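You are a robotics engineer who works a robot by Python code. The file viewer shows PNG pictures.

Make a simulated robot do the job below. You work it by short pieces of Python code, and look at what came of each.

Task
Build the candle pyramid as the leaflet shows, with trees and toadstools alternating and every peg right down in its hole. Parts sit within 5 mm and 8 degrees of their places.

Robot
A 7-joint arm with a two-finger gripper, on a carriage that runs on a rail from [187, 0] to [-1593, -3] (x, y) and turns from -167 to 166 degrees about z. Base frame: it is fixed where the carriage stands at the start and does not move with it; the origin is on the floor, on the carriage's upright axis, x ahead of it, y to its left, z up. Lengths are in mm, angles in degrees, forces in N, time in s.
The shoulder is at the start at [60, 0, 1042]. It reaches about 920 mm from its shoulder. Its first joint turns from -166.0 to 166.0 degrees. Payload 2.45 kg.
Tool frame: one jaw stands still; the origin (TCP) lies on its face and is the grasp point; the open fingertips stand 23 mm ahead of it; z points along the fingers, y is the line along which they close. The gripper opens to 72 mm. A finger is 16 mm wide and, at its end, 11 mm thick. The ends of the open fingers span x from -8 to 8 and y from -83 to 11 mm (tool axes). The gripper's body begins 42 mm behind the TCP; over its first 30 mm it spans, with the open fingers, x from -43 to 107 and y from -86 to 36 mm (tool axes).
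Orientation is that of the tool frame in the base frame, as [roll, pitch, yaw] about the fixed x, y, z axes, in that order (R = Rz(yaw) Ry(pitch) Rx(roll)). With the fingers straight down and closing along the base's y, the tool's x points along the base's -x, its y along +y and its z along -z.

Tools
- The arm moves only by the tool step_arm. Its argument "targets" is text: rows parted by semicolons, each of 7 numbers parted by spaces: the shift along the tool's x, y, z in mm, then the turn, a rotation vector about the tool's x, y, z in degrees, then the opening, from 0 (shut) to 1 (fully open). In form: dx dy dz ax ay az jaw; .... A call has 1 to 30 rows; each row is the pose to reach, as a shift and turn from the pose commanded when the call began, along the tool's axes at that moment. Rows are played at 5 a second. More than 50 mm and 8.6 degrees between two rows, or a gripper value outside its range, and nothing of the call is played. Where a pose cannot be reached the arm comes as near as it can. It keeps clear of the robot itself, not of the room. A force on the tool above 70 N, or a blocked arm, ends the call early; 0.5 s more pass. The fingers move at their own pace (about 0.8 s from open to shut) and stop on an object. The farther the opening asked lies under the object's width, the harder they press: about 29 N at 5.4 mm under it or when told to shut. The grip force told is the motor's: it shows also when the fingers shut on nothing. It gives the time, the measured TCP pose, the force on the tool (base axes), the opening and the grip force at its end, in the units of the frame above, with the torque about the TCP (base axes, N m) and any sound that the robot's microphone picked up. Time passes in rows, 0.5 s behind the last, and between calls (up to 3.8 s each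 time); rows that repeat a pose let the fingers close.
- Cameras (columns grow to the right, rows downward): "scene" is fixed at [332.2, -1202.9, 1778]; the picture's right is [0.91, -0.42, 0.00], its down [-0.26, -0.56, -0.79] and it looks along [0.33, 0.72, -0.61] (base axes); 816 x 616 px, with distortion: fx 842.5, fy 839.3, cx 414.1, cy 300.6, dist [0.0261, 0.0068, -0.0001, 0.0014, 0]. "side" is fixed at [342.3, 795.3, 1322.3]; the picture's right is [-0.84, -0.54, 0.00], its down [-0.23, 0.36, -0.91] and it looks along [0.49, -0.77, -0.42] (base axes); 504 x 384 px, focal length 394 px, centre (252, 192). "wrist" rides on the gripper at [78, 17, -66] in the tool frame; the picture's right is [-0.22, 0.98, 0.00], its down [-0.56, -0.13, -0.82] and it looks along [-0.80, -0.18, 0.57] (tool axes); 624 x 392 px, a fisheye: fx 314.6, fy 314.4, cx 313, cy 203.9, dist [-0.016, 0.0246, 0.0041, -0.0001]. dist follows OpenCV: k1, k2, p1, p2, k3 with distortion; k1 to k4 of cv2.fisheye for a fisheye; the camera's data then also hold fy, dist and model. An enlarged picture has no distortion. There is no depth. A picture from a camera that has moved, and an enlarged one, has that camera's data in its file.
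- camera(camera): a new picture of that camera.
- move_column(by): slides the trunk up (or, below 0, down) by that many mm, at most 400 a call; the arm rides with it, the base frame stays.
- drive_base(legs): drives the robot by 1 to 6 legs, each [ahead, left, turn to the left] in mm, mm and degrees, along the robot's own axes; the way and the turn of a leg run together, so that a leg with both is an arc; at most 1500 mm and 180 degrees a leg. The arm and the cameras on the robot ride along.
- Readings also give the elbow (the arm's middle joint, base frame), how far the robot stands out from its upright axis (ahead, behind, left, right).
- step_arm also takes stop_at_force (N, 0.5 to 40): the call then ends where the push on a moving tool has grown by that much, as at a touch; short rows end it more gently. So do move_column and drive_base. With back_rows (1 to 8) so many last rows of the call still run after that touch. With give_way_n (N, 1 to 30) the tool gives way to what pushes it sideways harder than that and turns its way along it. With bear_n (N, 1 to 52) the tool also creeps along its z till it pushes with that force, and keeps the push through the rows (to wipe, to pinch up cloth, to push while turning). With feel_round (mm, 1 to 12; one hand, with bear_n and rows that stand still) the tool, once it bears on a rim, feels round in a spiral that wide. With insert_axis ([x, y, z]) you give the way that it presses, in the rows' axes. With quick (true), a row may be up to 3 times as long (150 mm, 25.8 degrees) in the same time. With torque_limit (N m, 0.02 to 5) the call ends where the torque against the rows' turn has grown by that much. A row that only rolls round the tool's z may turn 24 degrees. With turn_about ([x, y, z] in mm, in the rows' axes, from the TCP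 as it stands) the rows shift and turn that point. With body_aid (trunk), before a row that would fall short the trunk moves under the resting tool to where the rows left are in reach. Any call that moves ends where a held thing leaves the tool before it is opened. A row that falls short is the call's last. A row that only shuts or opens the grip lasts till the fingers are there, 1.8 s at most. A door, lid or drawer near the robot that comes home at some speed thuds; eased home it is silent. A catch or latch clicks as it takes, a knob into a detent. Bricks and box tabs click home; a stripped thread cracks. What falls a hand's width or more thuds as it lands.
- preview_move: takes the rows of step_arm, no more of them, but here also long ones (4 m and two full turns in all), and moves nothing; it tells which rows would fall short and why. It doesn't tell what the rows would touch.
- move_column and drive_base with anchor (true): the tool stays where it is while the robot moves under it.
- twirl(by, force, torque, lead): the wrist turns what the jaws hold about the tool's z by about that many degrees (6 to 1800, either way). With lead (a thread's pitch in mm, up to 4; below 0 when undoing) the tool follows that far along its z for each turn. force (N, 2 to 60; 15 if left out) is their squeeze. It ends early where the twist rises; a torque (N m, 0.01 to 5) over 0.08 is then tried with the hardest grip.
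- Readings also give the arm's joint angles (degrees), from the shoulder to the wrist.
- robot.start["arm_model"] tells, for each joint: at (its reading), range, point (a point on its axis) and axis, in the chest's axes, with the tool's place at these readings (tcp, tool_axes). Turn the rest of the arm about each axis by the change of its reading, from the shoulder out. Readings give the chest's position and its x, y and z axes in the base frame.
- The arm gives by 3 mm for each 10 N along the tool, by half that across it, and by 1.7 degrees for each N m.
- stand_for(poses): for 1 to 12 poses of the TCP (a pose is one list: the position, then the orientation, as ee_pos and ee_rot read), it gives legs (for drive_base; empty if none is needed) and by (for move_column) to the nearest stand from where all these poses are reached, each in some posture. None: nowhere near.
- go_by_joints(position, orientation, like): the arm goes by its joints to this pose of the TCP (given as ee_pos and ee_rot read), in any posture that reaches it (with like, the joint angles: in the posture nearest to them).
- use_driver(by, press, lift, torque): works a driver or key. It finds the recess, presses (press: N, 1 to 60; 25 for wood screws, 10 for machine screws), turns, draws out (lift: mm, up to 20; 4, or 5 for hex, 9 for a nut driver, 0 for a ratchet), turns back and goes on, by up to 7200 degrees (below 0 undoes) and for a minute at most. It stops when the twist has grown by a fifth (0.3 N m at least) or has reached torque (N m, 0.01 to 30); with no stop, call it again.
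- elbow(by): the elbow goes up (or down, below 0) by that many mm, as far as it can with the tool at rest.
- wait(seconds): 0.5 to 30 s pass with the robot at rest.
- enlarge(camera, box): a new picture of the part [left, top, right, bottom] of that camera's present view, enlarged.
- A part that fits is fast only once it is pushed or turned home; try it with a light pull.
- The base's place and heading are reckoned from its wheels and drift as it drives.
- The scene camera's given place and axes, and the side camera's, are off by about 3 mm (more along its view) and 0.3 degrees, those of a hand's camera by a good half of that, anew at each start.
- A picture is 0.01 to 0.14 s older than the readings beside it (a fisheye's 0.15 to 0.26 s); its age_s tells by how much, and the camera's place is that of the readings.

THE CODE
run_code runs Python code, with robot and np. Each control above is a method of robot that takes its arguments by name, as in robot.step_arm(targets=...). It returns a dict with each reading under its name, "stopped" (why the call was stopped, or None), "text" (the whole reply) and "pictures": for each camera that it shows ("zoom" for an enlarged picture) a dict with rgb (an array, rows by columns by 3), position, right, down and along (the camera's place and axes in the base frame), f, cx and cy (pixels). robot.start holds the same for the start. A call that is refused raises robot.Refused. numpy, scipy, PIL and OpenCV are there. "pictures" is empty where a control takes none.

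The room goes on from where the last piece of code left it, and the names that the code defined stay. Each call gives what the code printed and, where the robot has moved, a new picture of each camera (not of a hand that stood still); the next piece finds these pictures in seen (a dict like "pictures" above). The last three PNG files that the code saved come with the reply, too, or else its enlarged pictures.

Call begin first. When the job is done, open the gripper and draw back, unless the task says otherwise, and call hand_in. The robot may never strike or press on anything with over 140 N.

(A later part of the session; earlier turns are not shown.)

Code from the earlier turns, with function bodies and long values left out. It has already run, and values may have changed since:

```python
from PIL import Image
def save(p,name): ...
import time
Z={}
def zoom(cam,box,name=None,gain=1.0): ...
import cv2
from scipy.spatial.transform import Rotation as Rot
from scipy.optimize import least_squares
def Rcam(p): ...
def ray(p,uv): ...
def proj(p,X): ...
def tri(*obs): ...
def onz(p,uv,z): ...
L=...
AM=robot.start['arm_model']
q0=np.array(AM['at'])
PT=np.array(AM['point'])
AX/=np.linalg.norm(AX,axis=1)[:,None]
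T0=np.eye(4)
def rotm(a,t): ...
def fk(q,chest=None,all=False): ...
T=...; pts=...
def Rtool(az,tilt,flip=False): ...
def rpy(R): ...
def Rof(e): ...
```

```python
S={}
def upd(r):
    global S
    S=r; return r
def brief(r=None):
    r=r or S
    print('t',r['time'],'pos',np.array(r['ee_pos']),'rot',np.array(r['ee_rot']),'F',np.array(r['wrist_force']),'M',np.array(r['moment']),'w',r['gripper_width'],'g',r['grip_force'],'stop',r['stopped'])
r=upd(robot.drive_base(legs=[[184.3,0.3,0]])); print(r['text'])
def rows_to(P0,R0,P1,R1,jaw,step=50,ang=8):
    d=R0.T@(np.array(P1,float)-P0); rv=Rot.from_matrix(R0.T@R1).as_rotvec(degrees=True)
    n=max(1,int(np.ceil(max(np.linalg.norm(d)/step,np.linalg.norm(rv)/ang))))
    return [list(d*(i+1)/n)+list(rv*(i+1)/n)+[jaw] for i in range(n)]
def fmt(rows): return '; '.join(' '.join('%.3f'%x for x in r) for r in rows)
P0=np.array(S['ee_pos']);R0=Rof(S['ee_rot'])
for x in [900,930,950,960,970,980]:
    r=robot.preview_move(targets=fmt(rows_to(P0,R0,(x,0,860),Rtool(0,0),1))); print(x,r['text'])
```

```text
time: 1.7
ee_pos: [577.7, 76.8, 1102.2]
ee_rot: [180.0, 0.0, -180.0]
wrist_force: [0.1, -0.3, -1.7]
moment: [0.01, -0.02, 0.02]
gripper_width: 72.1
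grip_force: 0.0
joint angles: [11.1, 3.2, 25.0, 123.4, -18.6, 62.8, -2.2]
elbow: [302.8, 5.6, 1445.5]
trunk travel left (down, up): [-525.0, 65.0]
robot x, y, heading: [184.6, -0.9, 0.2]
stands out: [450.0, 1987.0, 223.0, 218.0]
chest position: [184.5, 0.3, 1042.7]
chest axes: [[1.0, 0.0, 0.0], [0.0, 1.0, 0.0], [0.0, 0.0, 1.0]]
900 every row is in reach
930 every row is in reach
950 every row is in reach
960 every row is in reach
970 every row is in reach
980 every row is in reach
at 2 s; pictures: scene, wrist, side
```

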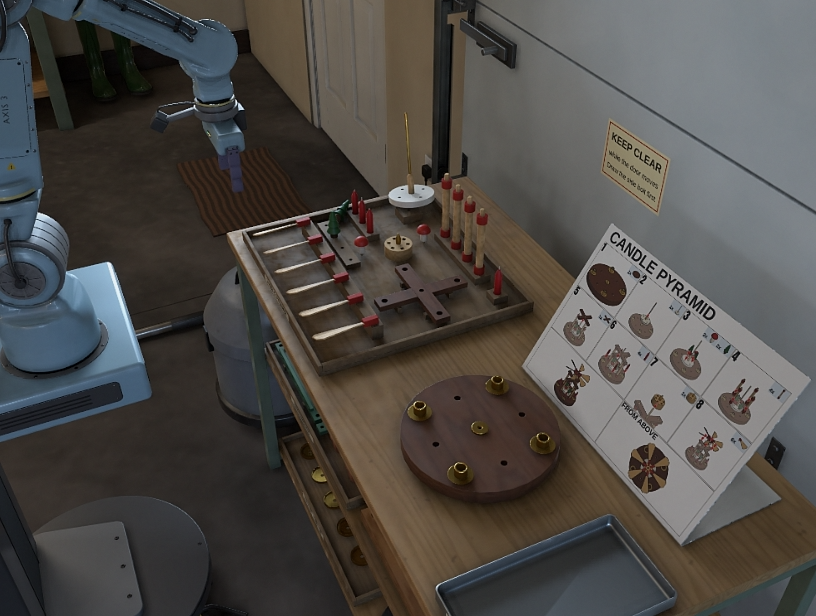

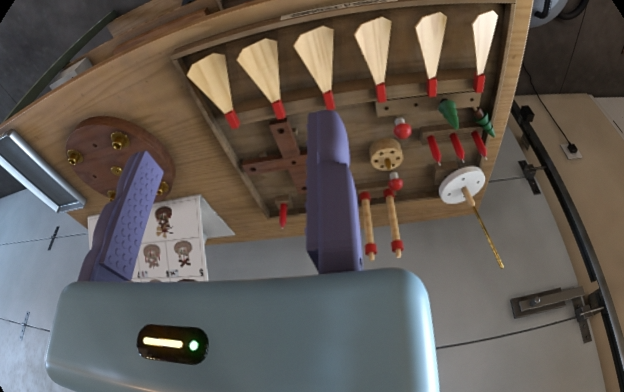

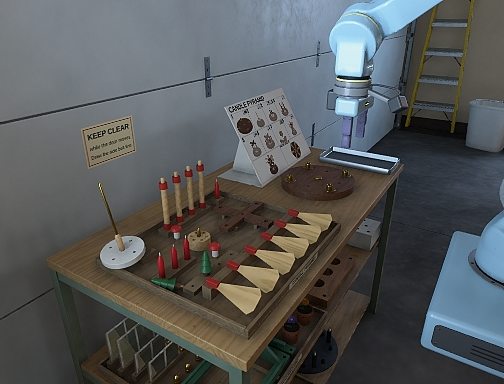

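```python
CP=np.array(S['ee_pos'],float); CR=Rof(S['ee_rot']); JAW=1.0
LOG=[]
def resync():
    global CP,CR
    CP=np.array(S['ee_pos'],float); CR=Rof(S['ee_rot'])
def meas(): return np.array(S['ee_pos'],float),Rof(S['ee_rot'])
def err():
    P,R=meas(); return P-CP, Rot.from_matrix(R@CR.T).as_rotvec(degrees=True)
def play(poses,jaw=None,**kw):
    """poses: list of (P,R[,jaw]) in base frame"""
    global CP,CR,JAW
    rows=[]
    for p in poses:
        j=p[2] if len(p)>2 else (JAW if jaw is None else jaw)
        rows.append(list(CR.T@(np.array(p[0],float)-CP))+list(Rot.from_matrix(CR.T@p[1]).as_rotvec(degrees=True))+[j])
    r=upd(robot.step_arm(targets=fmt(rows),**kw))
    JAW=rows[-1][-1]
    if r['stopped'] or 'bear_n' in kw or 'give_way_n' in kw:
        resync()
    else:
        CP=np.array(poses[-1][0],float); CR=poses[-1][1].copy()
    LOG.append((CP.copy(),CR.copy(),r['ee_pos'],r['ee_rot'],r['joint angles'],r['wrist_force'],r['stopped']))
    return r
def path(P0,R0,P1,R1,step=30,ang=6,smooth=True):
    P1=np.array(P1,float); rv=Rot.from_matrix(R0.T@R1).as_rotvec()
    m=max(np.linalg.norm(P1-P0)/step,np.degrees(np.linalg.norm(rv))/ang)
    if smooth and m>1:
        n=int(np.ceil(m))+2
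        v=np.minimum(np.minimum(np.arange(1,n+1),np.arange(n,0,-1))/3,1); s=np.cumsum(v)/v.sum()
    else:
        n=max(1,int(np.ceil(m))); s=np.arange(1,n+1)/n
    return [(P0+(P1-P0)*t,R0@Rot.from_rotvec(rv*t).as_matrix()) for t in s]
def go(P=None,R=None,jaw=None,step=30,ang=6,hold=1,**kw):
    P=CP.copy() if P is None else np.array(P,float); R=CR.copy() if R is None else R
    ps=path(CP,CR,P,R,step,ang); ps+= [ps[-1]]*hold
    while ps:
        r=play(ps[:30],jaw,**kw); ps=ps[30:]
        if r['stopped']: print('STOP:',r['stopped']); break
    return r
def prev(P,R):
    return robot.preview_move(targets=fmt(rows_to(CP,CR,P,R,JAW)))['text']
for x in [985,990,1000,1020]: print(x,prev((x,0,860),Rtool(0,0)))
t=time.time()
for P,R in [((600,50,1080),Rtool(0,0)),((650,0,1050),Rtool(0,0)),((650,0,1050),Rtool(0,0)),((651,0,1050),Rtool(0,0)),((651,1,1050),Rtool(0,0)),((651,1,1051),Rtool(0,0)),((700,-50,1030),Rtool(-20,0)),((700,-50,1030),Rtool(-20,15))]:
    r=go(P,R); print(err(),r['joint angles'],r['wrist_force'],r['trunk travel left (down, up)'],r['chest position'],list(r['pictures']))
print(time.time()-t); print(r['text'])
```

```text
985 would fall short: row 10 (row 10: the arm is stretched; short by 9.0 mm and 0.0 degrees; no clear posture reaches the last pose from here; it does with the tool turned by [21.0, -21.0, 0.0] degrees about the base axes; with body_aid the robot looks for a place from which the rows are in reach)
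990 would fall short: row 10 (row 10: the arm is stretched; short by 14.0 mm and 0.0 degrees; no clear posture reaches the last pose from here; it does with the tool turned by [0.0, -30.0, 0.0] degrees about the base axes; with body_aid the robot looks for a place from which the rows are in reach)
1000 would fall short: row 10 (row 10: the arm is stretched; short by 26.0 mm and 0.0 degrees; no clear posture reaches the last pose from here; it does with the tool turned by [0.0, -30.0, 0.0] degrees about the base axes; with body_aid the robot looks for a place from which the rows are in reach)
1020 would fall short: row 10, 11 (row 10: the arm is stretched; short by 3.0 mm and 0.0 degrees; no clear posture reaches the last pose from here; with body_aid the robot looks for a place from which the rows are in reach)
(array([ 0.5, -2. , -1.3]), array([0.1, 0. , 0. ])) [13.0, 7.5, 22.9, 123.0, -19.4, 58.6, -3.6] [-0.3, 0.2, -0.8] [-525.0, 65.0] [184.0, 0.2, 1041.7] []
(array([ 1.1, -1. ,  0.3]), array([0., 0., 0.])) [16.4, 15.9, 19.3, 117.5, -21.8, 55.6, -7.8] [-0.2, -0.9, 0.8] [-525.0, 65.0] [184.0, 0.3, 1041.7] []
(array([ 1. , -0.9,  0.3]), array([0., 0., 0.])) [16.4, 15.9, 19.3, 117.6, -21.8, 55.6, -7.8] [-0.1, 0.4, 0.6] [-525.0, 65.0] [184.1, 0.3, 1041.7] []
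(array([0.5, 0.4, 0.7]), array([0., 0., 0.])) [16.3, 15.9, 19.4, 117.5, -21.8, 55.6, -7.7] [0.6, 0.0, 0.8] [-525.0, 65.0] [184.1, 0.3, 1041.7] []
(array([2.2, 0.3, 1.6]), array([0., 0., 0.])) [16.1, 16.0, 19.4, 117.4, -21.8, 55.7, -7.5] [-0.2, 0.1, 0.0] [-525.0, 65.0] [184.1, 0.3, 1041.7] []
(array([1.8, 0.5, 0.9]), array([0., 0., 0.])) [16.2, 15.9, 19.4, 117.3, -21.8, 55.9, -7.6] [-0.2, 1.4, -0.4] [-525.0, 65.0] [184.0, 0.3, 1041.7] []
(array([2.1, 0.2, 0.9]), array([-0. ,  0. ,  0.2])) [16.2, 23.5, 12.8, 109.1, -21.7, 56.2, 4.9] [-0.1, -0.3, 0.1] [-525.0, 65.0] [184.0, 0.4, 1041.7] []
(array([ 1.7, -0.1,  0.9]), array([ 0.18, -0.07,  0.05])) [12.5, 18.5, 9.2, 118.4, -22.6, 34.1, 18.5] [-0.8, 0.9, 0.1] [-525.0, 65.0] [184.1, 0.2, 1041.7] []
7.486764192581177
time: 10.1
ee_pos: [701.7, -50.1, 1030.9]
ee_rot: [179.8, 15.0, 160.0]
wrist_force: [-0.8, 0.9, 0.1]
moment: [-0.02, 0.0, 0.01]
gripper_width: 72.1
grip_force: 0.0
joint angles: [12.5, 18.5, 9.2, 118.4, -22.6, 34.1, 18.5]
elbow: [407.5, -30.0, 1414.9]
joints allow a turn about the tool's z of: [300.0, -220.0]
trunk travel left (down, up): [-525.0, 65.0]
robot x, y, heading: [184.8, 2.2, 0.0]
stands out: [550.0, 1987.0, 223.0, 218.0]
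chest position: [184.1, 0.2, 1041.7]
chest axes: [[1.0, 0.0, 0.0], [0.0, 1.0, 0.0], [0.0, 0.0, 1.0]]
at 10 s; pictures: scene, wrist, side
```

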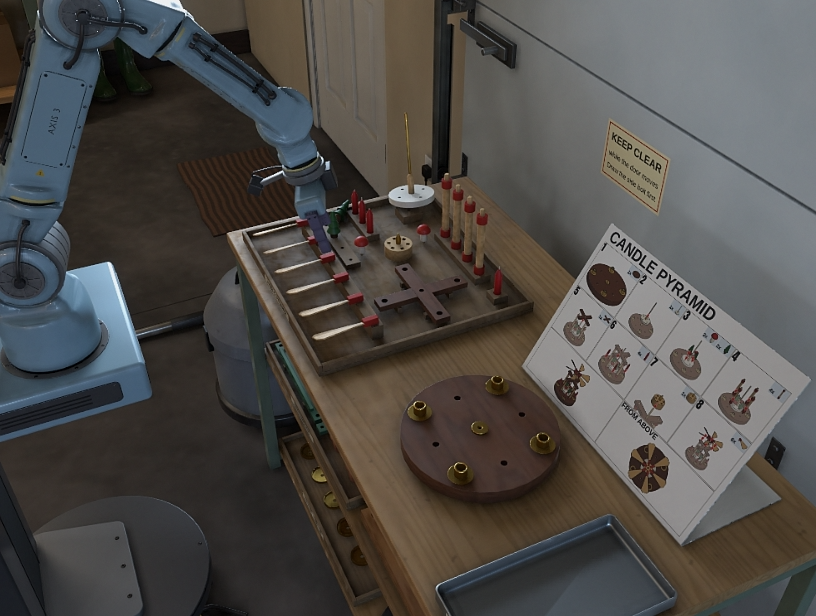

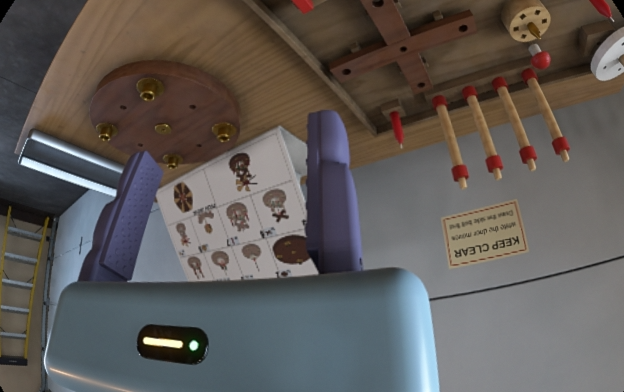

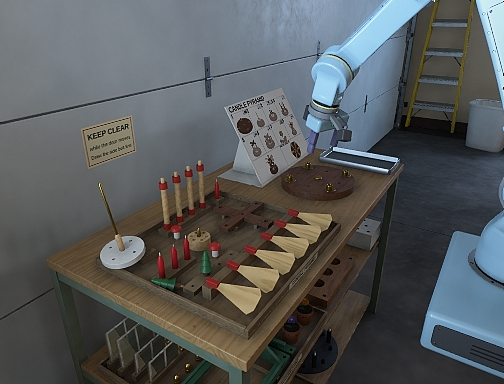

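```python
CAM={k:{a:b for a,b in robot.start['pictures'][k].items() if a!='rgb'} for k in ['scene','side']}
SZ={'scene':(816,616),'side':(504,384),'wrist':(624,392)}
def box_at(cam,X,mag,p=None):
    p=p or CAM[cam]; u,v=proj(p,X); W,H=SZ[cam]; w=W/mag; h=H/mag
    l=min(max(u-w/2,0),W-w); t=min(max(v-h/2,0),H-h)
    return [round(l),round(t),round(l+w),round(t+h)]
go((650,-200,1050),Rtool(60,0)); brief(); print(err())
zoom('scene',box_at('scene',CP+[0,0,70],3),'g1',1.3); zoom('side',box_at('side',CP+[0,0,70],4),'g2',1.3)
Z['g1']['pose']=Z['g2']['pose']=(CP.copy(),CR.copy())
```

```text
t 13.8 pos [ 651.4 -200.  1049.1] rot [ 180.    -0.1 -120.1] F [ 0.7  0.  -0.5] M [-0.01 -0.03  0.  ] w 72.1 g 0.1 stop None
(array([ 1.4,  0. , -0.9]), array([-0.09,  0.05, -0.1 ]))
at 14 s; pictures: scene, wrist, side, g1.png, g2.png
```

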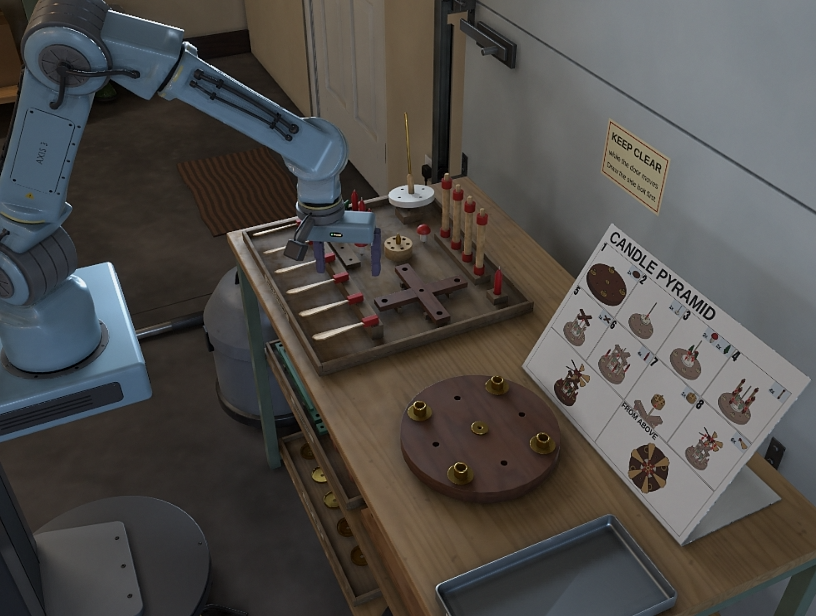

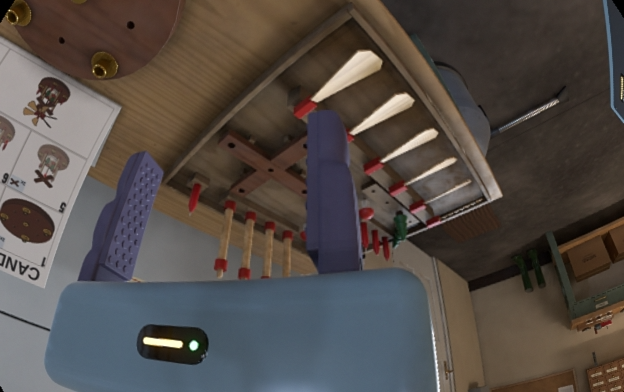

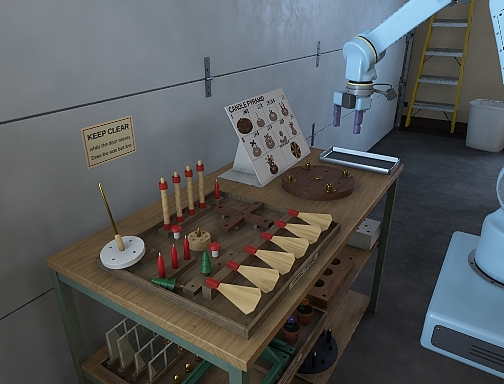

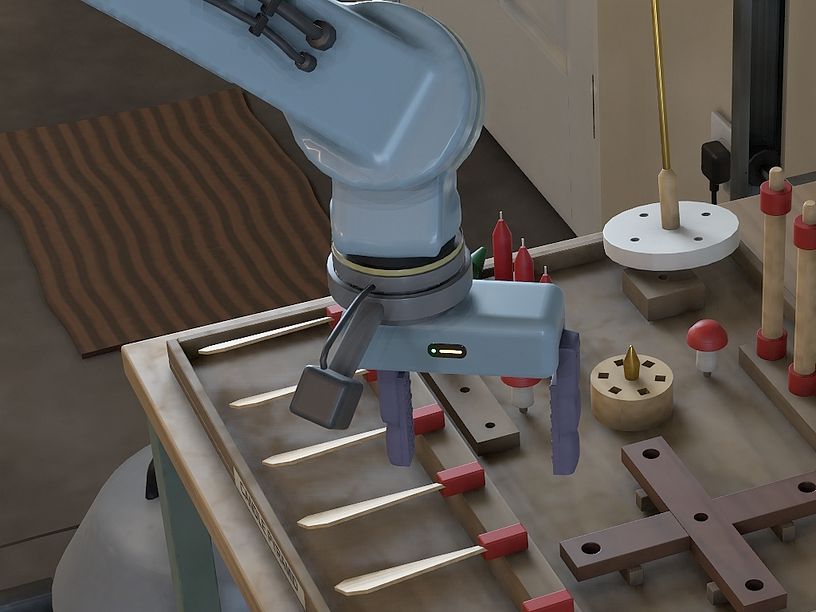

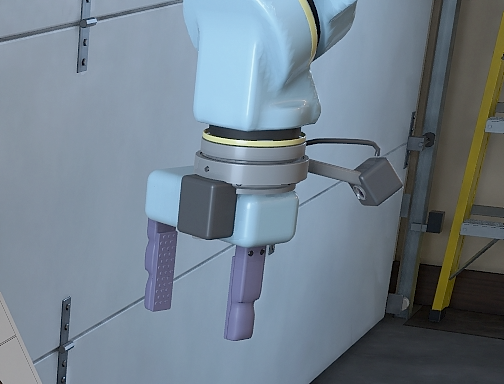

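```python
X,res=tri((Z['g1'],(434,351)),(seen['wrist'],(193,345))); LED=CR.T@(X-CP); print(LED,res)
def find_led(p,X):
    im=p['rgb'].astype(float); u,v=proj(p,X)
    g=im[...,1]-0.5*(im[...,0]+im[...,2]); 
    yy,xx=np.mgrid[:im.shape[0],:im.shape[1]]
    s=p['f']/np.linalg.norm(X-p['position'])
    near=np.hypot(xx-u,yy-v)<14*s
    gb=cv2.GaussianBlur(g,(0,0),max(1,1.0*s))*near
    v0,u0=np.unravel_index(np.argmax(gb),gb.shape)
    if gb.max()<10: return None
    for _ in range(3):
        m=np.hypot(xx-u0,yy-v0)<2.6*s
        w=np.clip(im[...,1]-0.6*im[...,1][m].max(),0,None)*m
        u0=(w*xx).sum()/w.sum(); v0=(w*yy).sum()/w.sum()
    return np.array([u0,v0])
CAL=[]; crops=[]
def calshot(cam):
    X=CP+CR@LED
    p=zoom(cam,box_at(cam,X,6)); uv=find_led(p,X)
    CAL.append(dict(cam=cam,p={a:b for a,b in p.items() if a!='rgb'},uv=uv,CP=CP.copy(),CR=CR.copy(),m=meas(),q=S['joint angles'],chest=S['chest position']))
    u,v=(uv if uv is not None else proj(p,X)); c=cv2.getRectSubPix(p['rgb'],(60,60),(float(u),float(v))); c=cv2.resize(c,(120,120)); c[59:61,59:61]=[255,0,0]; crops.append(c)
    print(cam,CP,None if uv is None else uv-proj(p,X),err())
def sheet(cs,name,n=7):
    cs=list(cs)
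    while len(cs)%n: cs.append(np.zeros_like(cs[0]))
    Image.fromarray(np.vstack([np.hstack(cs[i:i+n]) for i in range(0,len(cs),n)])).save(name+'.png')
calshot('scene')
for P,az,tl in [((700,-420,950),50,0),((800,-400,920),30,10),((820,-300,1000),70,-10),((700,-250,900),90,0),((850,-150,930),40,15),((880,30,930),60,0),((850,200,950),40,10),((720,300,920),80,-10),((700,100,900),30,0),((700,0,1100),60,-15)]:
    go(P,Rtool(az,tl)); calshot('scene')
sheet(crops,'a')
```

```text
[ 25.36 -17.12 -59.14] [1.39 1.39]
scene [ 650. -200. 1050.] [-3.62 -6.41] (array([ 1.4,  0. , -0.9]), array([-0.09,  0.05, -0.1 ]))
scene [ 700. -420.  950.] [ 1.83 -5.44] (array([ 1.4, -1.5, -1. ]), array([-0.14, -0.01,  0.2 ]))
scene [ 800. -400.  920.] [-2.7  -7.29] (array([-0.4, -0.7,  0.9]), array([ 0.14, -0.04,  0.02]))
scene [ 820. -300. 1000.] [-9.06 -6.88] (array([ 1.2,  0.4, -0.2]), array([ 0.15, -0.16,  0.02]))
scene [ 700. -250.  900.] [-10.88  -9.91] (array([1.4, 0.2, 0.3]), array([ 0.2, -0.1, -0. ]))
scene [ 850. -150.  930.] [-3.92 -9.84] (array([ 0.3, -0.6, -0.4]), array([-0.12,  0.29,  0.23]))
scene [880.  30. 930.] [-10.14  -6.81] (array([-1.3, -1.1, -0.2]), array([-0. , -0. ,  0.1]))
scene [850. 200. 950.] [-9.59 -7.54] (array([-0.9,  0.1,  0. ]), array([ 0.16,  0.27, -0.05]))
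scene [720. 300. 920.] [-16.19  -5.11] (array([-0.6, -1.1, -0.1]), array([ 0.1 , -0.02,  0.1 ]))
scene [700. 100. 900.] [-4.54 -4.02] (array([ 0.6, -0.5,  0.5]), array([-0.04, -0.14, -0.  ]))
scene [ 700.    0. 1100.] None (array([ 0.1, -0.1,  0.1]), array([ 0.05,  0.08, -0.23]))
at 38 s; pictures: scene, wrist, side, a.png
```

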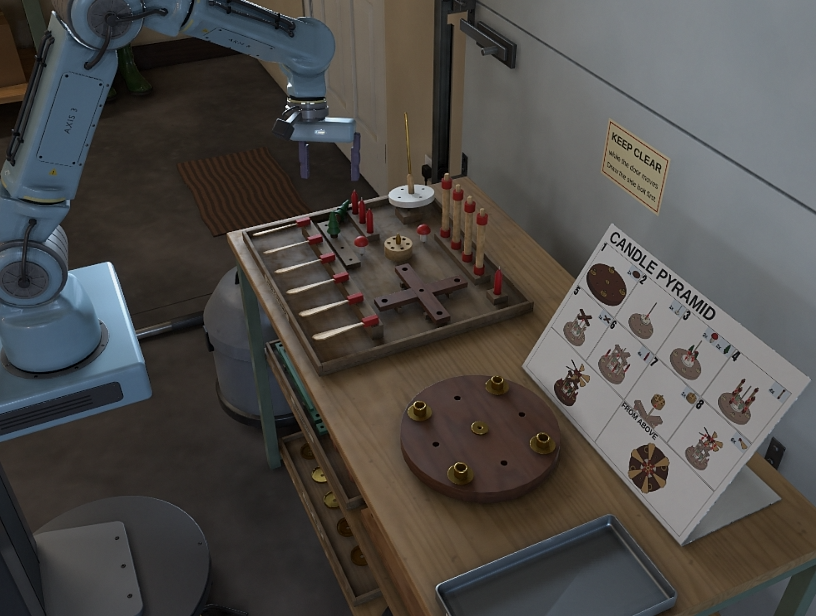

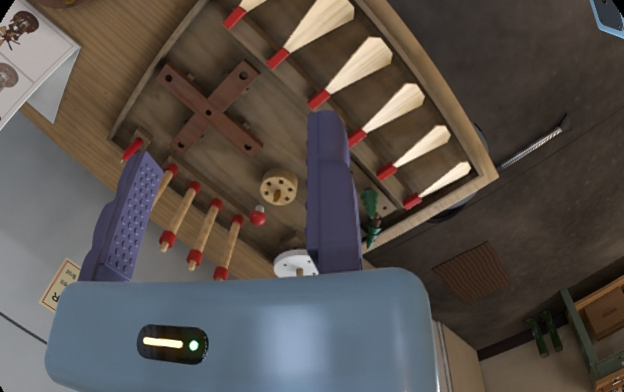

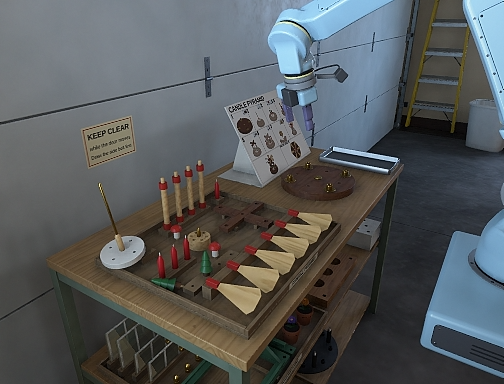

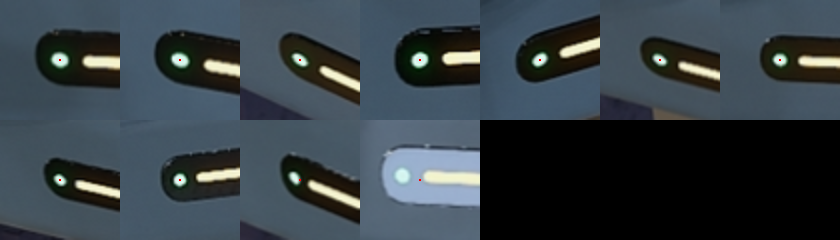

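```python
crops=[]
for P,az,tl in [((700,0,1050),-70,0),((720,300,920),-80,0),((850,200,950),-50,10),((880,30,930),-70,0),((700,100,900),-40,0),((850,-150,930),-50,15),((700,-250,900),-90,0),((820,-300,1000),-70,-10),((800,-400,920),-40,10),((700,-420,950),-60,0),((780,-480,900),-80,15)]:
    go(P,Rtool(az,tl)); calshot('side')
sheet(crops,'a')
```

```text
side [ 700.    0. 1050.] [0.99 0.26] (array([ 0.5, -0.2,  0.8]), array([ 0.2 , -0.25, -0.  ]))
side [720. 300. 920.] [ 4.38 -6.64] (array([-0.1,  0.9,  1.4]), array([0.1 , 0.02, 0.2 ]))
side [850. 200. 950.] [ 4.11 -5.83] (array([-1.1, -0.6,  1.1]), array([-0.06,  0.08, -0.02]))
side [880.  30. 930.] [4.56 0.28] (array([-1.9, -0.1,  0.2]), array([-0.13,  0.06, -0.1 ]))
side [700. 100. 900.] [-2.49 -4.92] (array([-0.8, -0. ,  0.9]), array([-0.06, -0.08,  0.2 ]))
side [ 850. -150.  930.] [-0.38 -1.72] (array([-0.3, -1.5, -0.3]), array([ 0.11, -0.29, -0.12]))
side [ 700. -250.  900.] [ 0.87 -0.87] (array([-1. ,  0.7,  1.1]), array([-0.1, -0.1,  0. ]))
side [ 820. -300. 1000.] [-0.19  1.6 ] (array([-1.4, -0.4,  1.1]), array([ 0.16, -0.15, -0.23]))
side [ 800. -400.  920.] [-3.62 -0.22] (array([ 0. , -0.1,  1.6]), array([-0.14, -0.01, -0.02]))
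side [ 700. -420.  950.] [-3.12  0.86] (array([-0.1, -0.7, -0.1]), array([ 0.01, -0.22,  0.1 ]))
side [ 780. -480.  900.] [-2.59 -0.  ] (array([-0.1, -0.2,  0.6]), array([ 0.08,  0.11, -0.03]))
at 65 s; pictures: scene, wrist, side, a.png
```

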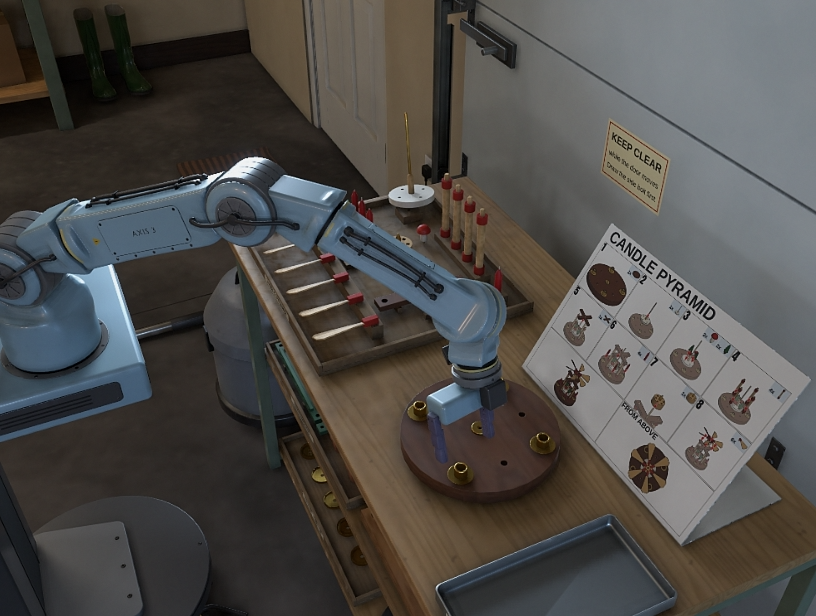

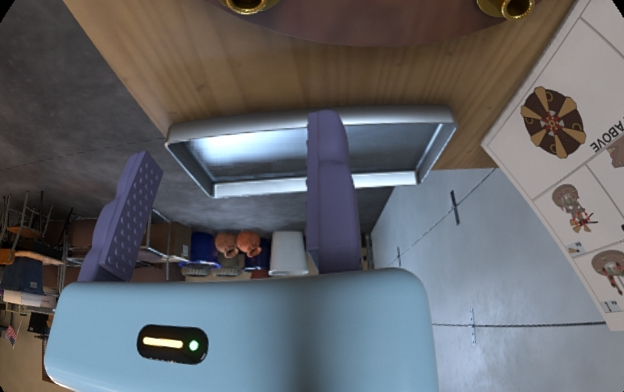

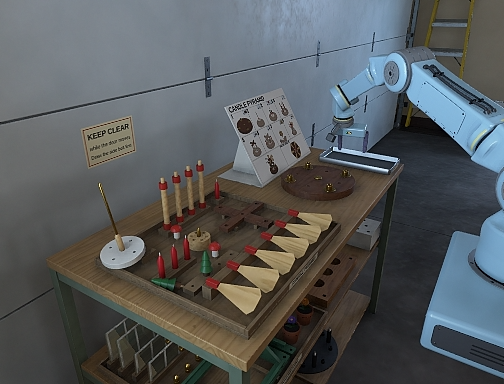

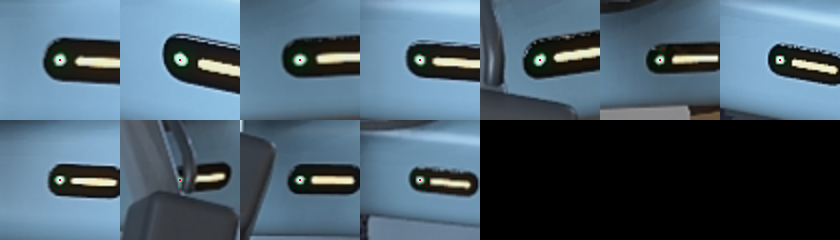

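```python
PAIRS=[(Z['s1'],a,Z['d1'],b) for n,a,b in L if n in('c1','c2','c3','hubtip','h1','h3','h4')]
PAIRS+=[(Z['s4'],a,Z['d4'],b) for a,b in [((292,139),(186,211)),((563,209),(127,143)),((202,335),(358,195)),((488,413),(289,129))]]
PAIRS+=[(Z['s6'],a,Z['d5'],b) for a,b in [((165,498),(395,244)),((102,417),(334,289)),((302,460),(311,220)),((25,538),(486,272)),((234,585),(449,205)),((462,406),(297,113))]]
PAIRS+=[(Z['s1'],a,Z['d3'],b) for a,b in [((553,115),(192,308)),((677,113),(181,265)),((535,164),(268,282)),((662,163),(254,240))]]
def corr(p,cam,x):
    q=dict(p); R=Rcam(CAM[cam])@Rot.from_rotvec(np.radians(x[3:6])).as_matrix().T
    q['position']=np.array(CAM[cam]['position'])+x[:3]; q['right'],q['down'],q['along']=R; return q
use=[c for i,c in enumerate(CAL) if c['uv'] is not None and i!=19]
def resid(x,mode,verbose=False):
    xs={'scene':x[:6],'side':x[6:12]}; led=x[12:15]; out=[]
    for c in use:
        P,R=(c['CP'],c['CR']) if mode=='cmd' else c['m']
        p=corr(c['p'],c['cam'],xs[c['cam']]); X=P+R@led
        e=(c['uv']-proj(p,X))*np.linalg.norm(X-p['position'])/p['f']; out+=list(e/0.5)
        if verbose: print(c['cam'],c['CP'],e)
    for p1,a,p2,b in PAIRS:
        o1,d1=ray(corr(p1,'scene',x[:6]),a); o2,d2=ray(corr(p2,'side',x[6:12]),b); n=np.cross(d1,d2); e=(o1-o2)@n/np.linalg.norm(n); out.append(e/0.4)
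        if verbose: print('%.2f'%e,end=' ')
    out+=list(x[:3]/4)+list(x[3:6]/0.3)+list(x[6:9]/4)+list(x[9:12]/0.3)
    return np.array(out)
for mode in ['meas','cmd']:
    sol=least_squares(resid,np.r_[np.zeros(12),LED],args=(mode,)); print(mode,sol.x,sol.cost)
resid(sol.x,'cmd',True);
```

```text
meas [  2.58   1.74   0.28  -0.09   0.08  -0.18  -2.05   2.68   1.12  -0.05   0.01  -0.09  22.31 -18.84 -58.73] 25.530751226953868
cmd [ -1.12   2.18   2.55  -0.19   0.02  -0.28  -3.2    4.37   1.01  -0.01  -0.03  -0.07  22.81 -19.26 -58.31] 29.415461276254263
scene [ 650. -200. 1050.] [ 0.32 -0.27]
scene [ 700. -420.  950.] [0.68 0.21]
scene [ 800. -400.  920.] [-0.55 -0.25]
scene [ 820. -300. 1000.] [-0.2  -0.11]
scene [ 700. -250.  900.] [ 0.05 -0.07]
scene [ 850. -150.  930.] [ 0.29 -0.47]
scene [880.  30. 930.] [-0.11  0.35]
scene [850. 200. 950.] [-0.23  0.06]
scene [720. 300. 920.] [-0.76  0.67]
scene [700. 100. 900.] [0.7 0.1]
side [ 700.    0. 1050.] [ 0.29 -0.18]
side [720. 300. 920.] [-1.18 -0.39]
side [850. 200. 950.] [-0.05 -0.45]
side [880.  30. 930.] [0.36 0.48]
side [700. 100. 900.] [-0.01 -0.09]
side [ 850. -150.  930.] [0.36 0.3 ]
side [ 700. -250.  900.] [ 0.41 -0.39]
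side [ 820. -300. 1000.] [ 0.37 -0.32]
side [ 700. -420.  950.] [0.43 0.33]
side [ 780. -480.  900.] [-0.91  0.49]
-0.20 -0.19 -0.32 -0.08 -0.16 -0.05 -0.15 -0.14 0.10 0.02 -0.33 1.09 0.29 0.24 -0.02 1.23 -0.65 0.01 -0.13 -0.56 -0.04
at 65 s; pictures: none, as the robot has not moved
```

```python
def chestT(c=(184.1,0.3,1041.7)):
    T=np.eye(4); T[:3,3]=c; return T
for c in CAL:
    T=fk(c['q'],chestT()); print(c['CP'],'fk-cmd',T[:3,3]-c['CP'],Rot.from_matrix(T[:3,:3]@c['CR'].T).as_rotvec(degrees=True),'meas-cmd',c['m'][0]-c['CP'],c['chest'])
    c['fk']=(T[:3,3],T[:3,:3])
def resid2(x,mode,verbose=False):
    xs={'scene':x[:6],'side':x[6:12]}; led=x[12:15]; out=[]
    for c in use:
        T=fk(c['q'],chestT(c['chest'])); P,R=T[:3,3],T[:3,:3]
        P=P*mode[0]+c['m'][0]*mode[1]+c['CP']*mode[2]; R=c['CR']
        p=corr(c['p'],c['cam'],xs[c['cam']]); X=P+R@led
        e=(c['uv']-proj(p,X))*np.linalg.norm(X-p['position'])/p['f']; out+=list(e/0.5)
        if verbose: print(c['cam'],c['CP'],e)
    for p1,a,p2,b in PAIRS:
        o1,d1=ray(corr(p1,'scene',x[:6]),a); o2,d2=ray(corr(p2,'side',x[6:12]),b); n=np.cross(d1,d2); e=(o1-o2)@n/np.linalg.norm(n); out.append(e/0.4)
    out+=list(x[:3]/4)+list(x[3:6]/0.3)+list(x[6:9]/4)+list(x[9:12]/0.3)
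    return np.array(out)
for mode in [(1,0,0),(0.5,0.5,0),(0,0.5,0.5),(0.5,0,0.5),(1/3,1/3,1/3)]:
    sol=least_squares(resid2,np.r_[np.zeros(12),LED],args=(mode,)); print(mode,sol.x,sol.cost,np.sqrt(np.mean(sol.fun[:40]**2))*0.5)
```

```text
[ 650. -200. 1050.] fk-cmd [0.68 0.16 0.01] [ 0.04  0.11 -0.17] meas-cmd [ 1.4  0.  -0.9] [184.0, 0.3, 1041.5]
[ 700. -420.  950.] fk-cmd [ 0.72 -0.97 -1.15] [-0.09  0.14  0.24] meas-cmd [ 1.4 -1.5 -1. ] [184.1, 0.3, 1041.5]
[ 800. -400.  920.] fk-cmd [0.5  0.3  0.04] [ 0.11 -0.06  0.17] meas-cmd [-0.4 -0.7  0.9] [184.0, 0.2, 1041.5]
[ 820. -300. 1000.] fk-cmd [ 0.25 -0.12 -1.41] [ 0.18 -0.09  0.01] meas-cmd [ 1.2  0.4 -0.2] [184.4, 0.3, 1043.0]
[ 700. -250.  900.] fk-cmd [ 1.01  0.72 -1.48] [ 0.17  0.   -0.02] meas-cmd [1.4 0.2 0.3] [184.4, 0.3, 1043.0]
[ 850. -150.  930.] fk-cmd [ 0.35 -0.66 -1.64] [-0.13  0.31  0.16] meas-cmd [ 0.3 -0.6 -0.4] [184.4, 0.3, 1043.0]
[880.  30. 930.] fk-cmd [-0.34 -0.78 -1.  ] [-0.01 -0.02  0.04] meas-cmd [-1.3 -1.1 -0.2] [184.3, 0.4, 1043.0]
[850. 200. 950.] fk-cmd [-0.59  0.66 -0.25] [0.17 0.26 0.1 ] meas-cmd [-0.9  0.1  0. ] [184.4, -0.7, 1042.5]
[720. 300. 920.] fk-cmd [-0.38 -0.38 -0.85] [ 0.2  -0.08  0.05] meas-cmd [-0.6 -1.1 -0.1] [184.5, -0.8, 1042.5]
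[700. 100. 900.] fk-cmd [ 0.36 -0.14 -0.19] [ 0.09 -0.11 -0.09] meas-cmd [ 0.6 -0.5  0.5] [184.3, -0.6, 1042.5]
[ 700.    0. 1100.] fk-cmd [ 0.34 -0.76 -0.93] [ 0.06  0.06 -0.24] meas-cmd [ 0.1 -0.1  0.1] [184.4, -0.6, 1042.5]
[ 700.    0. 1050.] fk-cmd [-0.73 -1.11  0.26] [ 0.19 -0.22 -0.07] meas-cmd [ 0.5 -0.2  0.8] [182.9, 0.4, 1041.9]
[720. 300. 920.] fk-cmd [0.18 0.94 1.54] [ 0.09 -0.06  0.04] meas-cmd [-0.1  0.9  1.4] [182.9, 0.3, 1041.7]
[850. 200. 950.] fk-cmd [-0.05 -0.72  1.26] [ 0.05 -0.08 -0.13] meas-cmd [-1.1 -0.6  1.1] [182.9, 0.3, 1041.7]
[880.  30. 930.] fk-cmd [-1.17 -0.03 -0.47] [-0.14  0.12  0.02] meas-cmd [-1.9 -0.1  0.2] [183.0, 0.2, 1042.0]
[700. 100. 900.] fk-cmd [-0.78 -0.26 -0.1 ] [-0.01 -0.07  0.13] meas-cmd [-0.8 -0.   0.9] [182.8, 0.2, 1042.0]
[ 850. -150.  930.] fk-cmd [-0.55  0.4  -0.92] [ 0.25 -0.25 -0.12] meas-cmd [-0.3 -1.5 -0.3] [184.4, 0.7, 1042.5]
[ 700. -250.  900.] fk-cmd [-1.13  0.28 -0.04] [-0.11 -0.07  0.13] meas-cmd [-1.   0.7  1.1] [184.4, 0.6, 1042.6]
[ 820. -300. 1000.] fk-cmd [-0.39  0.48 -0.47] [ 0.22 -0.22 -0.04] meas-cmd [-1.4 -0.4  1.1] [184.4, 0.7, 1042.6]
[ 800. -400.  920.] fk-cmd [-0.01 -0.22 -0.4 ] [-0.09  0.   -0.02] meas-cmd [ 0.  -0.1  1.6] [184.3, 0.6, 1042.6]
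[ 700. -420.  950.] fk-cmd [-1.12 -0.29  0.01] [ 0.1  -0.18  0.16] meas-cmd [-0.1 -0.7 -0.1] [184.4, 0.7, 1042.0]
[ 780. -480.  900.] fk-cmd [ 0.44  0.59 -0.95] [ 0.1   0.16 -0.01] meas-cmd [-0.1 -0.2  0.6] [184.4, 0.6, 1042.0]
(1, 0, 0) [ -1.12   2.12   2.23  -0.18  -0.06  -0.22  -5.9    2.98   3.98   0.1   -0.03   0.09  22.27 -18.44 -58.94] 31.964004474830073 0.4706228837115086
(0.5, 0.5, 0) [  0.95   2.01   0.76  -0.13   0.01  -0.19  -3.81   2.78   2.26   0.02  -0.01  -0.    22.28 -18.65 -58.57] 22.686127381202382 0.34039683848402835
(0, 0.5, 0.5) [  0.95   2.05   0.92  -0.13   0.06  -0.22  -2.46   3.46   0.77  -0.04  -0.    -0.08  22.55 -19.06 -58.25] 22.239476968594456 0.31882136116917315
(0.5, 0, 0.5) [ -1.12   2.15   2.4   -0.18  -0.02  -0.25  -4.55   3.68   2.5    0.05  -0.03   0.01  22.54 -18.85 -58.63] 23.89524912975482 0.35139797143327967
(0.3333333333333333, 0.3333333333333333, 0.3333333333333333) [  0.26   2.07   1.36  -0.15   0.02  -0.22  -3.61   3.31   1.84   0.01  -0.01  -0.03  22.46 -18.85 -58.49] 20.569124965588838 0.29484607718457295
at 65 s; pictures: none, as the robot has not moved
```

```python
XC={'scene':sol.x[:6].copy(),'side':sol.x[6:12].copy()}; LED=sol.x[12:15].copy()
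WP=np.array([78,17,-66.]); 
w0=robot.start['pictures']['wrist']; R00=Rof(robot.start['ee_rot']); WP=R00.T@(w0['position']-np.array(robot.start['ee_pos'])); WR=Rcam(w0)@R00
print(WP,WR)
XW=np.zeros(6)
def best(cmd=True):
    T=fk(S['joint angles'],chestT(S['chest position'])); P,R=meas()
    Rm=Rot.from_matrix([T[:3,:3],R]).mean().as_matrix()
    return ((T[:3,3]+P+CP)/3 if cmd else (T[:3,3]+P)/2),Rm
def wcorr(p,pose,x=None):
    x=XW if x is None else x; P,R=pose; q=dict(p)
    q['position']=P+R@(WP+x[:3]); q['right'],q['down'],q['along']=WR@Rot.from_rotvec(np.radians(x[3:6])).as_matrix().T@R.T; q['pose']=pose; return q
WFULL={a:b for a,b in w0.items() if a!='rgb'}
def cam_now(cam): return wcorr(WFULL,best()) if cam=='wrist' else corr(CAM[cam],cam,XC[cam])
def look(cam,X=None,mag=6,name=None,gain=1.3):
    if X is None: p=robot.camera(camera=cam)['pictures'][cam]
    else: p=robot.enlarge(camera=cam,box=box_at(cam,X,mag,cam_now(cam)))['pictures']['zoom']
    raw=p
    if cam=='wrist':
        p=wcorr(p,best())
        if X is not None:
            # an enlarged fisheye view may have its own axes: keep them relative to the hand
            Pm,Rm=meas(); D=Rcam(raw)@Rm@WR.T; p['D']=D
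            if np.degrees(np.linalg.norm(Rot.from_matrix(D).as_rotvec()))>0.5: p['right'],p['down'],p['along']=D@Rcam(p)
    else: p=corr(p,cam,XC[cam])
    p['cam']=cam
    if name: Z[name]=p; show(p,name,gain=gain)
    return p
def gam(im,gain): return (255*(im/255.)**(1/gain)).astype(np.uint8)
def show(p,name,curves=(),pts=(),gain=1.3,scale=None):
    im=gam(p['rgb'],gain); s=scale or 1
    if s!=1: im=cv2.resize(im,None,fx=s,fy=s,interpolation=cv2.INTER_CUBIC)
    im=np.ascontiguousarray(im)
    f=lambda uv:(np.array(uv)+0.5)*s-0.5
    for c in curves:
        uv=f(proj(p,c)); cv2.polylines(im,[np.round(np.clip(uv,-3000,3000)*16).astype(np.int32)],False,(0,255,255),1,cv2.LINE_AA,4)
    for X in pts:
        u,v=f(proj(p,X)); cv2.drawMarker(im,(int(round(u)),int(round(v))),(0,255,0),cv2.MARKER_CROSS,9,1)
    if name: Image.fromarray(im).save(name+'.png')
    return im
def circ(C,r,n=(0,0,1),k=48):
    n=np.array(n,float); n/=np.linalg.norm(n); a=np.cross(n,[1,0.01,0.02]); a/=np.linalg.norm(a); b=np.cross(n,a); t=np.linspace(0,2*np.pi,k+1)[:,None]
    return np.array(C,float)+r*(np.cos(t)*a+np.sin(t)*b)
def samp(p,X,im=None):
    uv=proj(p,X.reshape(-1,3)).reshape(X.shape[:-1]+(2,)).astype(np.float32)
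    return cv2.remap(p['rgb'] if im is None else im,uv[...,0],uv[...,1],cv2.INTER_CUBIC)
def ortho(p,C,half,res=0.1,ex=(0,-1,0),ey=(-1,0,0)):
    t=np.arange(-half,half+1e-6,res); X=np.array(C,float)+t[None,:,None]*np.array(ex)+t[:,None,None]*np.array(ey); return samp(p,X)
def fit_hole(p,C,r,search=3,sign=1,n=(0,0,1)):
    """dark disc of radius about r on plane through C; returns centre, radius, score"""
    n=np.array(n,float); n/=np.linalg.norm(n); a=np.array([1,0,0.])-n[0]*n; a/=np.linalg.norm(a); b=np.cross(n,a)
    res=0.05; half=r+search+2; g=ortho(p,C,half,res,a,b).astype(np.float32).mean(2); g=np.log(cv2.GaussianBlur(g,(0,0),3)+8); N=g.shape[0]
    t=np.linspace(0,2*np.pi,72,endpoint=False); bestv=None
    for rr in np.arange(r-0.6,r+0.61,0.1):
        k=int((rr+1)/res); yy,xx=np.mgrid[-k:k+1,-k:k+1]; d=np.hypot(xx,yy)*res-rr
        ker=(d*np.exp(-d**2/(2*0.25**2))).astype(np.float32); ker[ker>0]/=ker[ker>0].sum(); ker[ker<0]/=-ker[ker<0].sum()
        m=cv2.filter2D(g,-1,ker)*sign; c=N//2; s=int(search/res); sub=m[c-s:c+s+1,c-s:c+s+1]; j,i=np.unravel_index(np.argmax(sub),sub.shape)
        if bestv is None or sub[j,i]>bestv[2]: bestv=(np.array(C,float)+(i-s)*res*a+(j-s)*res*b,rr,sub[j,i])
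    return bestv
for k in ['s1','s2','s3','s4','s5','s6']: Z[k]=corr(Z[k],'scene',XC['scene'])
for k in ['d1','d2','d3','d4','d5','d6']: Z[k]=corr(Z[k],'side',XC['side'])
go((650,-300,1000),Rtool(-30,0))
BH={}
for n,a,b in [('hA',(292,139),(186,211)),('hB',(563,209),(127,143)),('hC',(202,335),(358,195)),('hD',(488,413),(289,129))]:
    X,_=tri((Z['s4'],a),(Z['d4'],b)); obs=[]
    for cam in ['scene','side']:
        p=look(cam,X,6); C,r,s=fit_hole(p,X,4.4); obs.append((p,proj(p,C))); print(n,cam,C,r,s)
    BH[n],e=tri(*obs); print('  ',BH[n],e)
p=look('wrist',BH['hC'],3,'w1'); print(p['D'],p['f'],p['cx'],p['cy'],p['rgb'].shape)
show(p,'w1',[circ(X,4.4) for X in BH.values()])
```

```text
[ 77.4  17.1 -65.8] [[-0.22  0.98 -0.  ]
 [-0.56 -0.13 -0.82]
 [-0.8  -0.18  0.57]]
hA scene [ 825.49 -318.27  787.86] 5.000000000000002 0.9341955
hA side [ 825.34 -318.17  787.86] 5.000000000000002 0.42200273
   [ 825.44 -318.28  787.83] [0.06 0.06]
hB scene [ 903.33 -396.27  787.51] 5.000000000000002 0.8549095
hB side [ 903.48 -396.82  787.51] 5.000000000000002 0.38882667
   [ 903.26 -396.4   787.69] [0.03 0.03]
hC scene [ 747.42 -395.9   787.77] 5.000000000000002 0.8948819
hC side [ 747.42 -396.35  787.77] 5.000000000000002 0.4689314
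   [ 747.33 -396.03  787.93] [0.02 0.02]
hD scene [ 825.11 -474.06  787.76] 5.000000000000002 0.8782294
hD side [ 825.21 -474.31  787.76] 5.000000000000002 0.47036937
   [ 825.11 -474.11  787.84] [0.03 0.03]
[[ 1. -0. -0.]
 [ 0.  1. -0.]
 [ 0.  0.  1.]] 824.0 324.9 587.9 (624, 624, 3)
at 68 s; pictures: scene, wrist, side, w1.png
```

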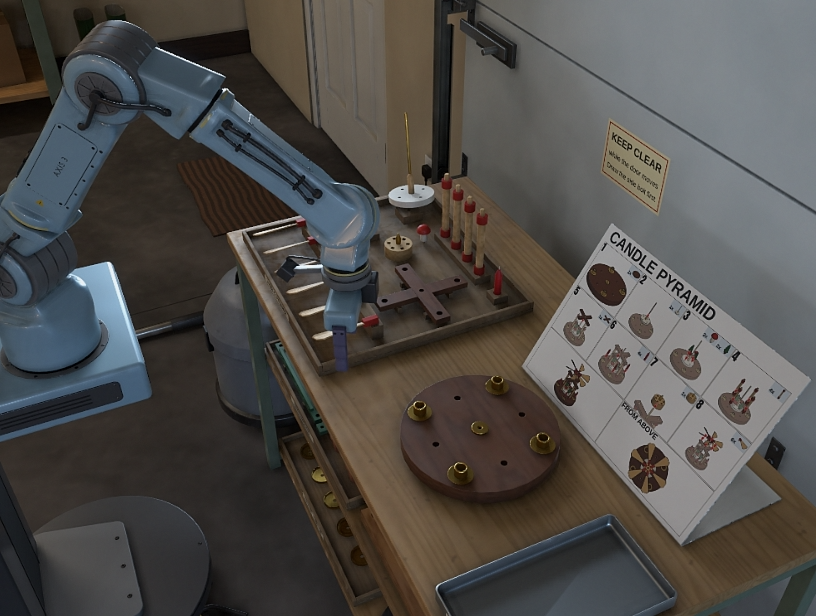

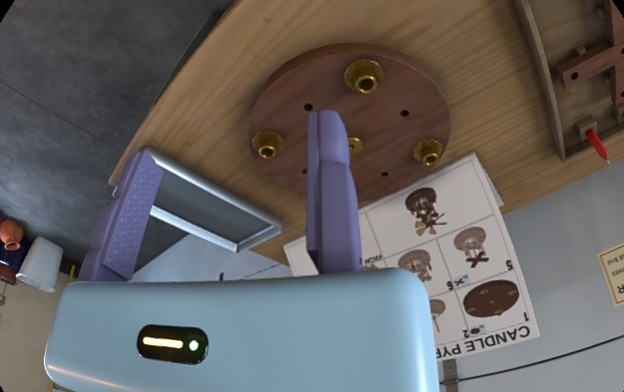

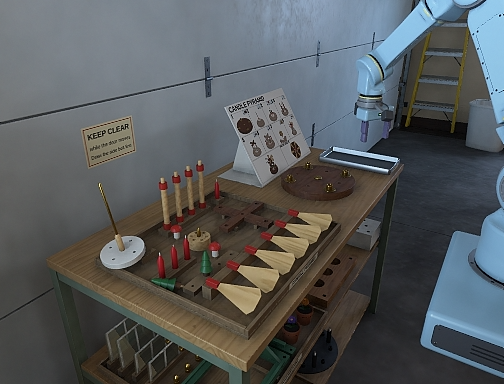

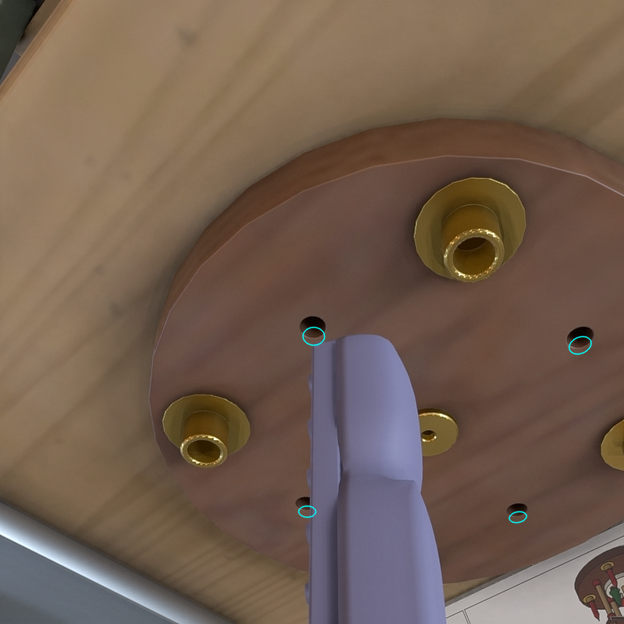

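```python
def hole2(X,r,search=3,n=(0,0,1),cams=('scene','side'),v=False):
    obs=[];rs=[]
    for cam in cams:
        p=look(cam,X,6); C,rr,s=fit_hole(p,X,r,search,n=n); obs.append((p,proj(p,C))); rs.append((round(rr,1),round(float(s),2)))
    Y,e=tri(*obs)
    if v: print(Y,e,rs)
    return Y
go((620,-200,1080),Rtool(-30,0))
for n in BH: BH[n]=hole2(BH[n],5.3,v=True)
XH={}
for n,a,b,r in [('xc',(165,498),(395,244),4.5),('x+y',(102,417),(334,289),5.7),('x+x',(302,460),(311,220),5.7),('x-x',(25,538),(486,272),5.7),('x-y',(234,585),(449,205),5.7)]:
    X,_=tri((Z['s6'],a),(Z['d5'],b)); print(n,end=' '); XH[n]=hole2(X,r,v=True)
RH={}
for n,a,b in L:
    X,e=tri((Z['s1'],a),(Z['d1'],b))
    if n[0]=='h' and n!='hubtip': print(n,end=' '); RH[n]=hole2(X,3.5,v=True)
    else: print(n,X,e)
X,_=tri((Z['s4'],(387,264)),(Z['d4'],(239,161))); print(X); BC=hole2(X,3.5,1.5,v=True)
WOBS=[]
def wshot(pts):
    for X,r in pts:
        p=look('wrist',X,4); C,rr,s=fit_hole(p,X,r,6)
        WOBS.append(dict(p={a:b for a,b in p.items() if a!='rgb'},uv=proj(p,C),X=X,s=s,r=rr)); print(X,C-X,round(rr,1),round(float(s),2))
for P,az,tl in [((720,-330,920),-20,0),((760,-450,900),30,-10),((780,-300,900),-80,0)]:
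    go(P,Rtool(az,tl)); wshot([(X,5.2) for X in BH.values()]); print()
```

```text
[ 825.31 -318.11  787.96] [0.1 0.1] [(np.float64(5.3), 1.06), (np.float64(5.2), 0.46)]
[ 903.18 -396.34  787.79] [0.02 0.02] [(np.float64(5.2), 0.95), (np.float64(5.2), 0.41)]
[ 747.28 -395.89  788.07] [0.09 0.09] [(np.float64(5.3), 1.02), (np.float64(5.2), 0.5)]
[ 825.04 -473.99  787.94] [0.02 0.02] [(np.float64(5.2), 1.01), (np.float64(5.1), 0.49)]
xc [896.81 -28.77 792.05] [0.1 0.1] [(np.float64(4.6), 1.38), (np.float64(4.6), 0.61)]
x+y [896.65  49.16 792.05] [0.08 0.08] [(np.float64(5.7), 1.3), (np.float64(5.8), 0.58)]
x+x [974.62 -28.35 791.79] [0.11 0.11] [(np.float64(6.1), 0.98), (np.float64(5.8), 0.41)]
x-x [818.74 -28.62 791.97] [0.12 0.12] [(np.float64(6.1), 1.23), (np.float64(5.9), 0.53)]
x-y [ 896.89 -106.67  792.08] [0.09 0.09] [(np.float64(5.8), 1.27), (np.float64(5.8), 0.58)]
c1 [891.33 300.77 847.23] [0.08 0.08]
c2 [891.52 259.05 846.67] [0.07 0.07]
c3 [891.57 216.54 846.86] [0.14 0.14]
hubtip [921.19 136.23 820.28] [0.03 0.03]
tree [816.39 237.18 843.93] [0.03 0.03]
h1 [816.34 285.72 779.89] [0.03 0.03] [(np.float64(3.1), 0.74), (np.float64(3.5), 0.75)]
h3 [816.49 189.88 780.07] [0.12 0.12] [(np.float64(3.4), 1.21), (np.float64(3.5), 0.71)]
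h4 [816.52 141.99 780.09] [0.1 0.1] [(np.float64(3.3), 1.45), (np.float64(3.5), 0.58)]
ltree [888.35 335.03 797.59] [0.58 0.58]
toadA_peg [849.38 162.53 768.16] [0.1 0.1]
toadB_peg [986.66 149.32 767.64] [0.2 0.2]
[ 825.71 -396.33  792.05]
[ 825.22 -396.57  791.94] [0.14 0.14] [(np.float64(3.1), 1.1), (np.float64(3.5), 0.4)]
[ 825.31 -318.11  787.96] [-0.5  -0.15  0.  ] 5.1 0.88
[ 903.18 -396.34  787.79] [6. 6. 0.] 4.6 0.04
[ 747.28 -395.89  788.07] [-0.25  0.5   0.  ] 5.2 0.83
[ 825.04 -473.99  787.94] [-0.95  1.15  0.  ] 5.1 0.7

[ 825.31 -318.11  787.96] [-1.65 -1.85  0.  ] 5.1 1.0
[ 903.18 -396.34  787.79] [-0.5  -5.05  0.  ] 4.7 0.01
[ 747.28 -395.89  788.07] [-1.2  -1.25  0.  ] 5.2 1.01
[ 825.04 -473.99  787.94] [-1.9 -0.8  0. ] 5.2 0.86

[ 825.31 -318.11  787.96] [0.2  1.35 0.  ] 5.2 0.92
[ 903.18 -396.34  787.79] [-1.    0.15  0.  ] 5.1 0.71
[ 747.28 -395.89  788.07] [-0.5   3.25  0.  ] 5.2 0.9
[ 825.04 -473.99  787.94] [-2.1  1.9  0. ] 5.2 0.72
at 80 s; pictures: scene, wrist, side, 164_zoom.png, 165_zoom.png, 166_zoom.png
```

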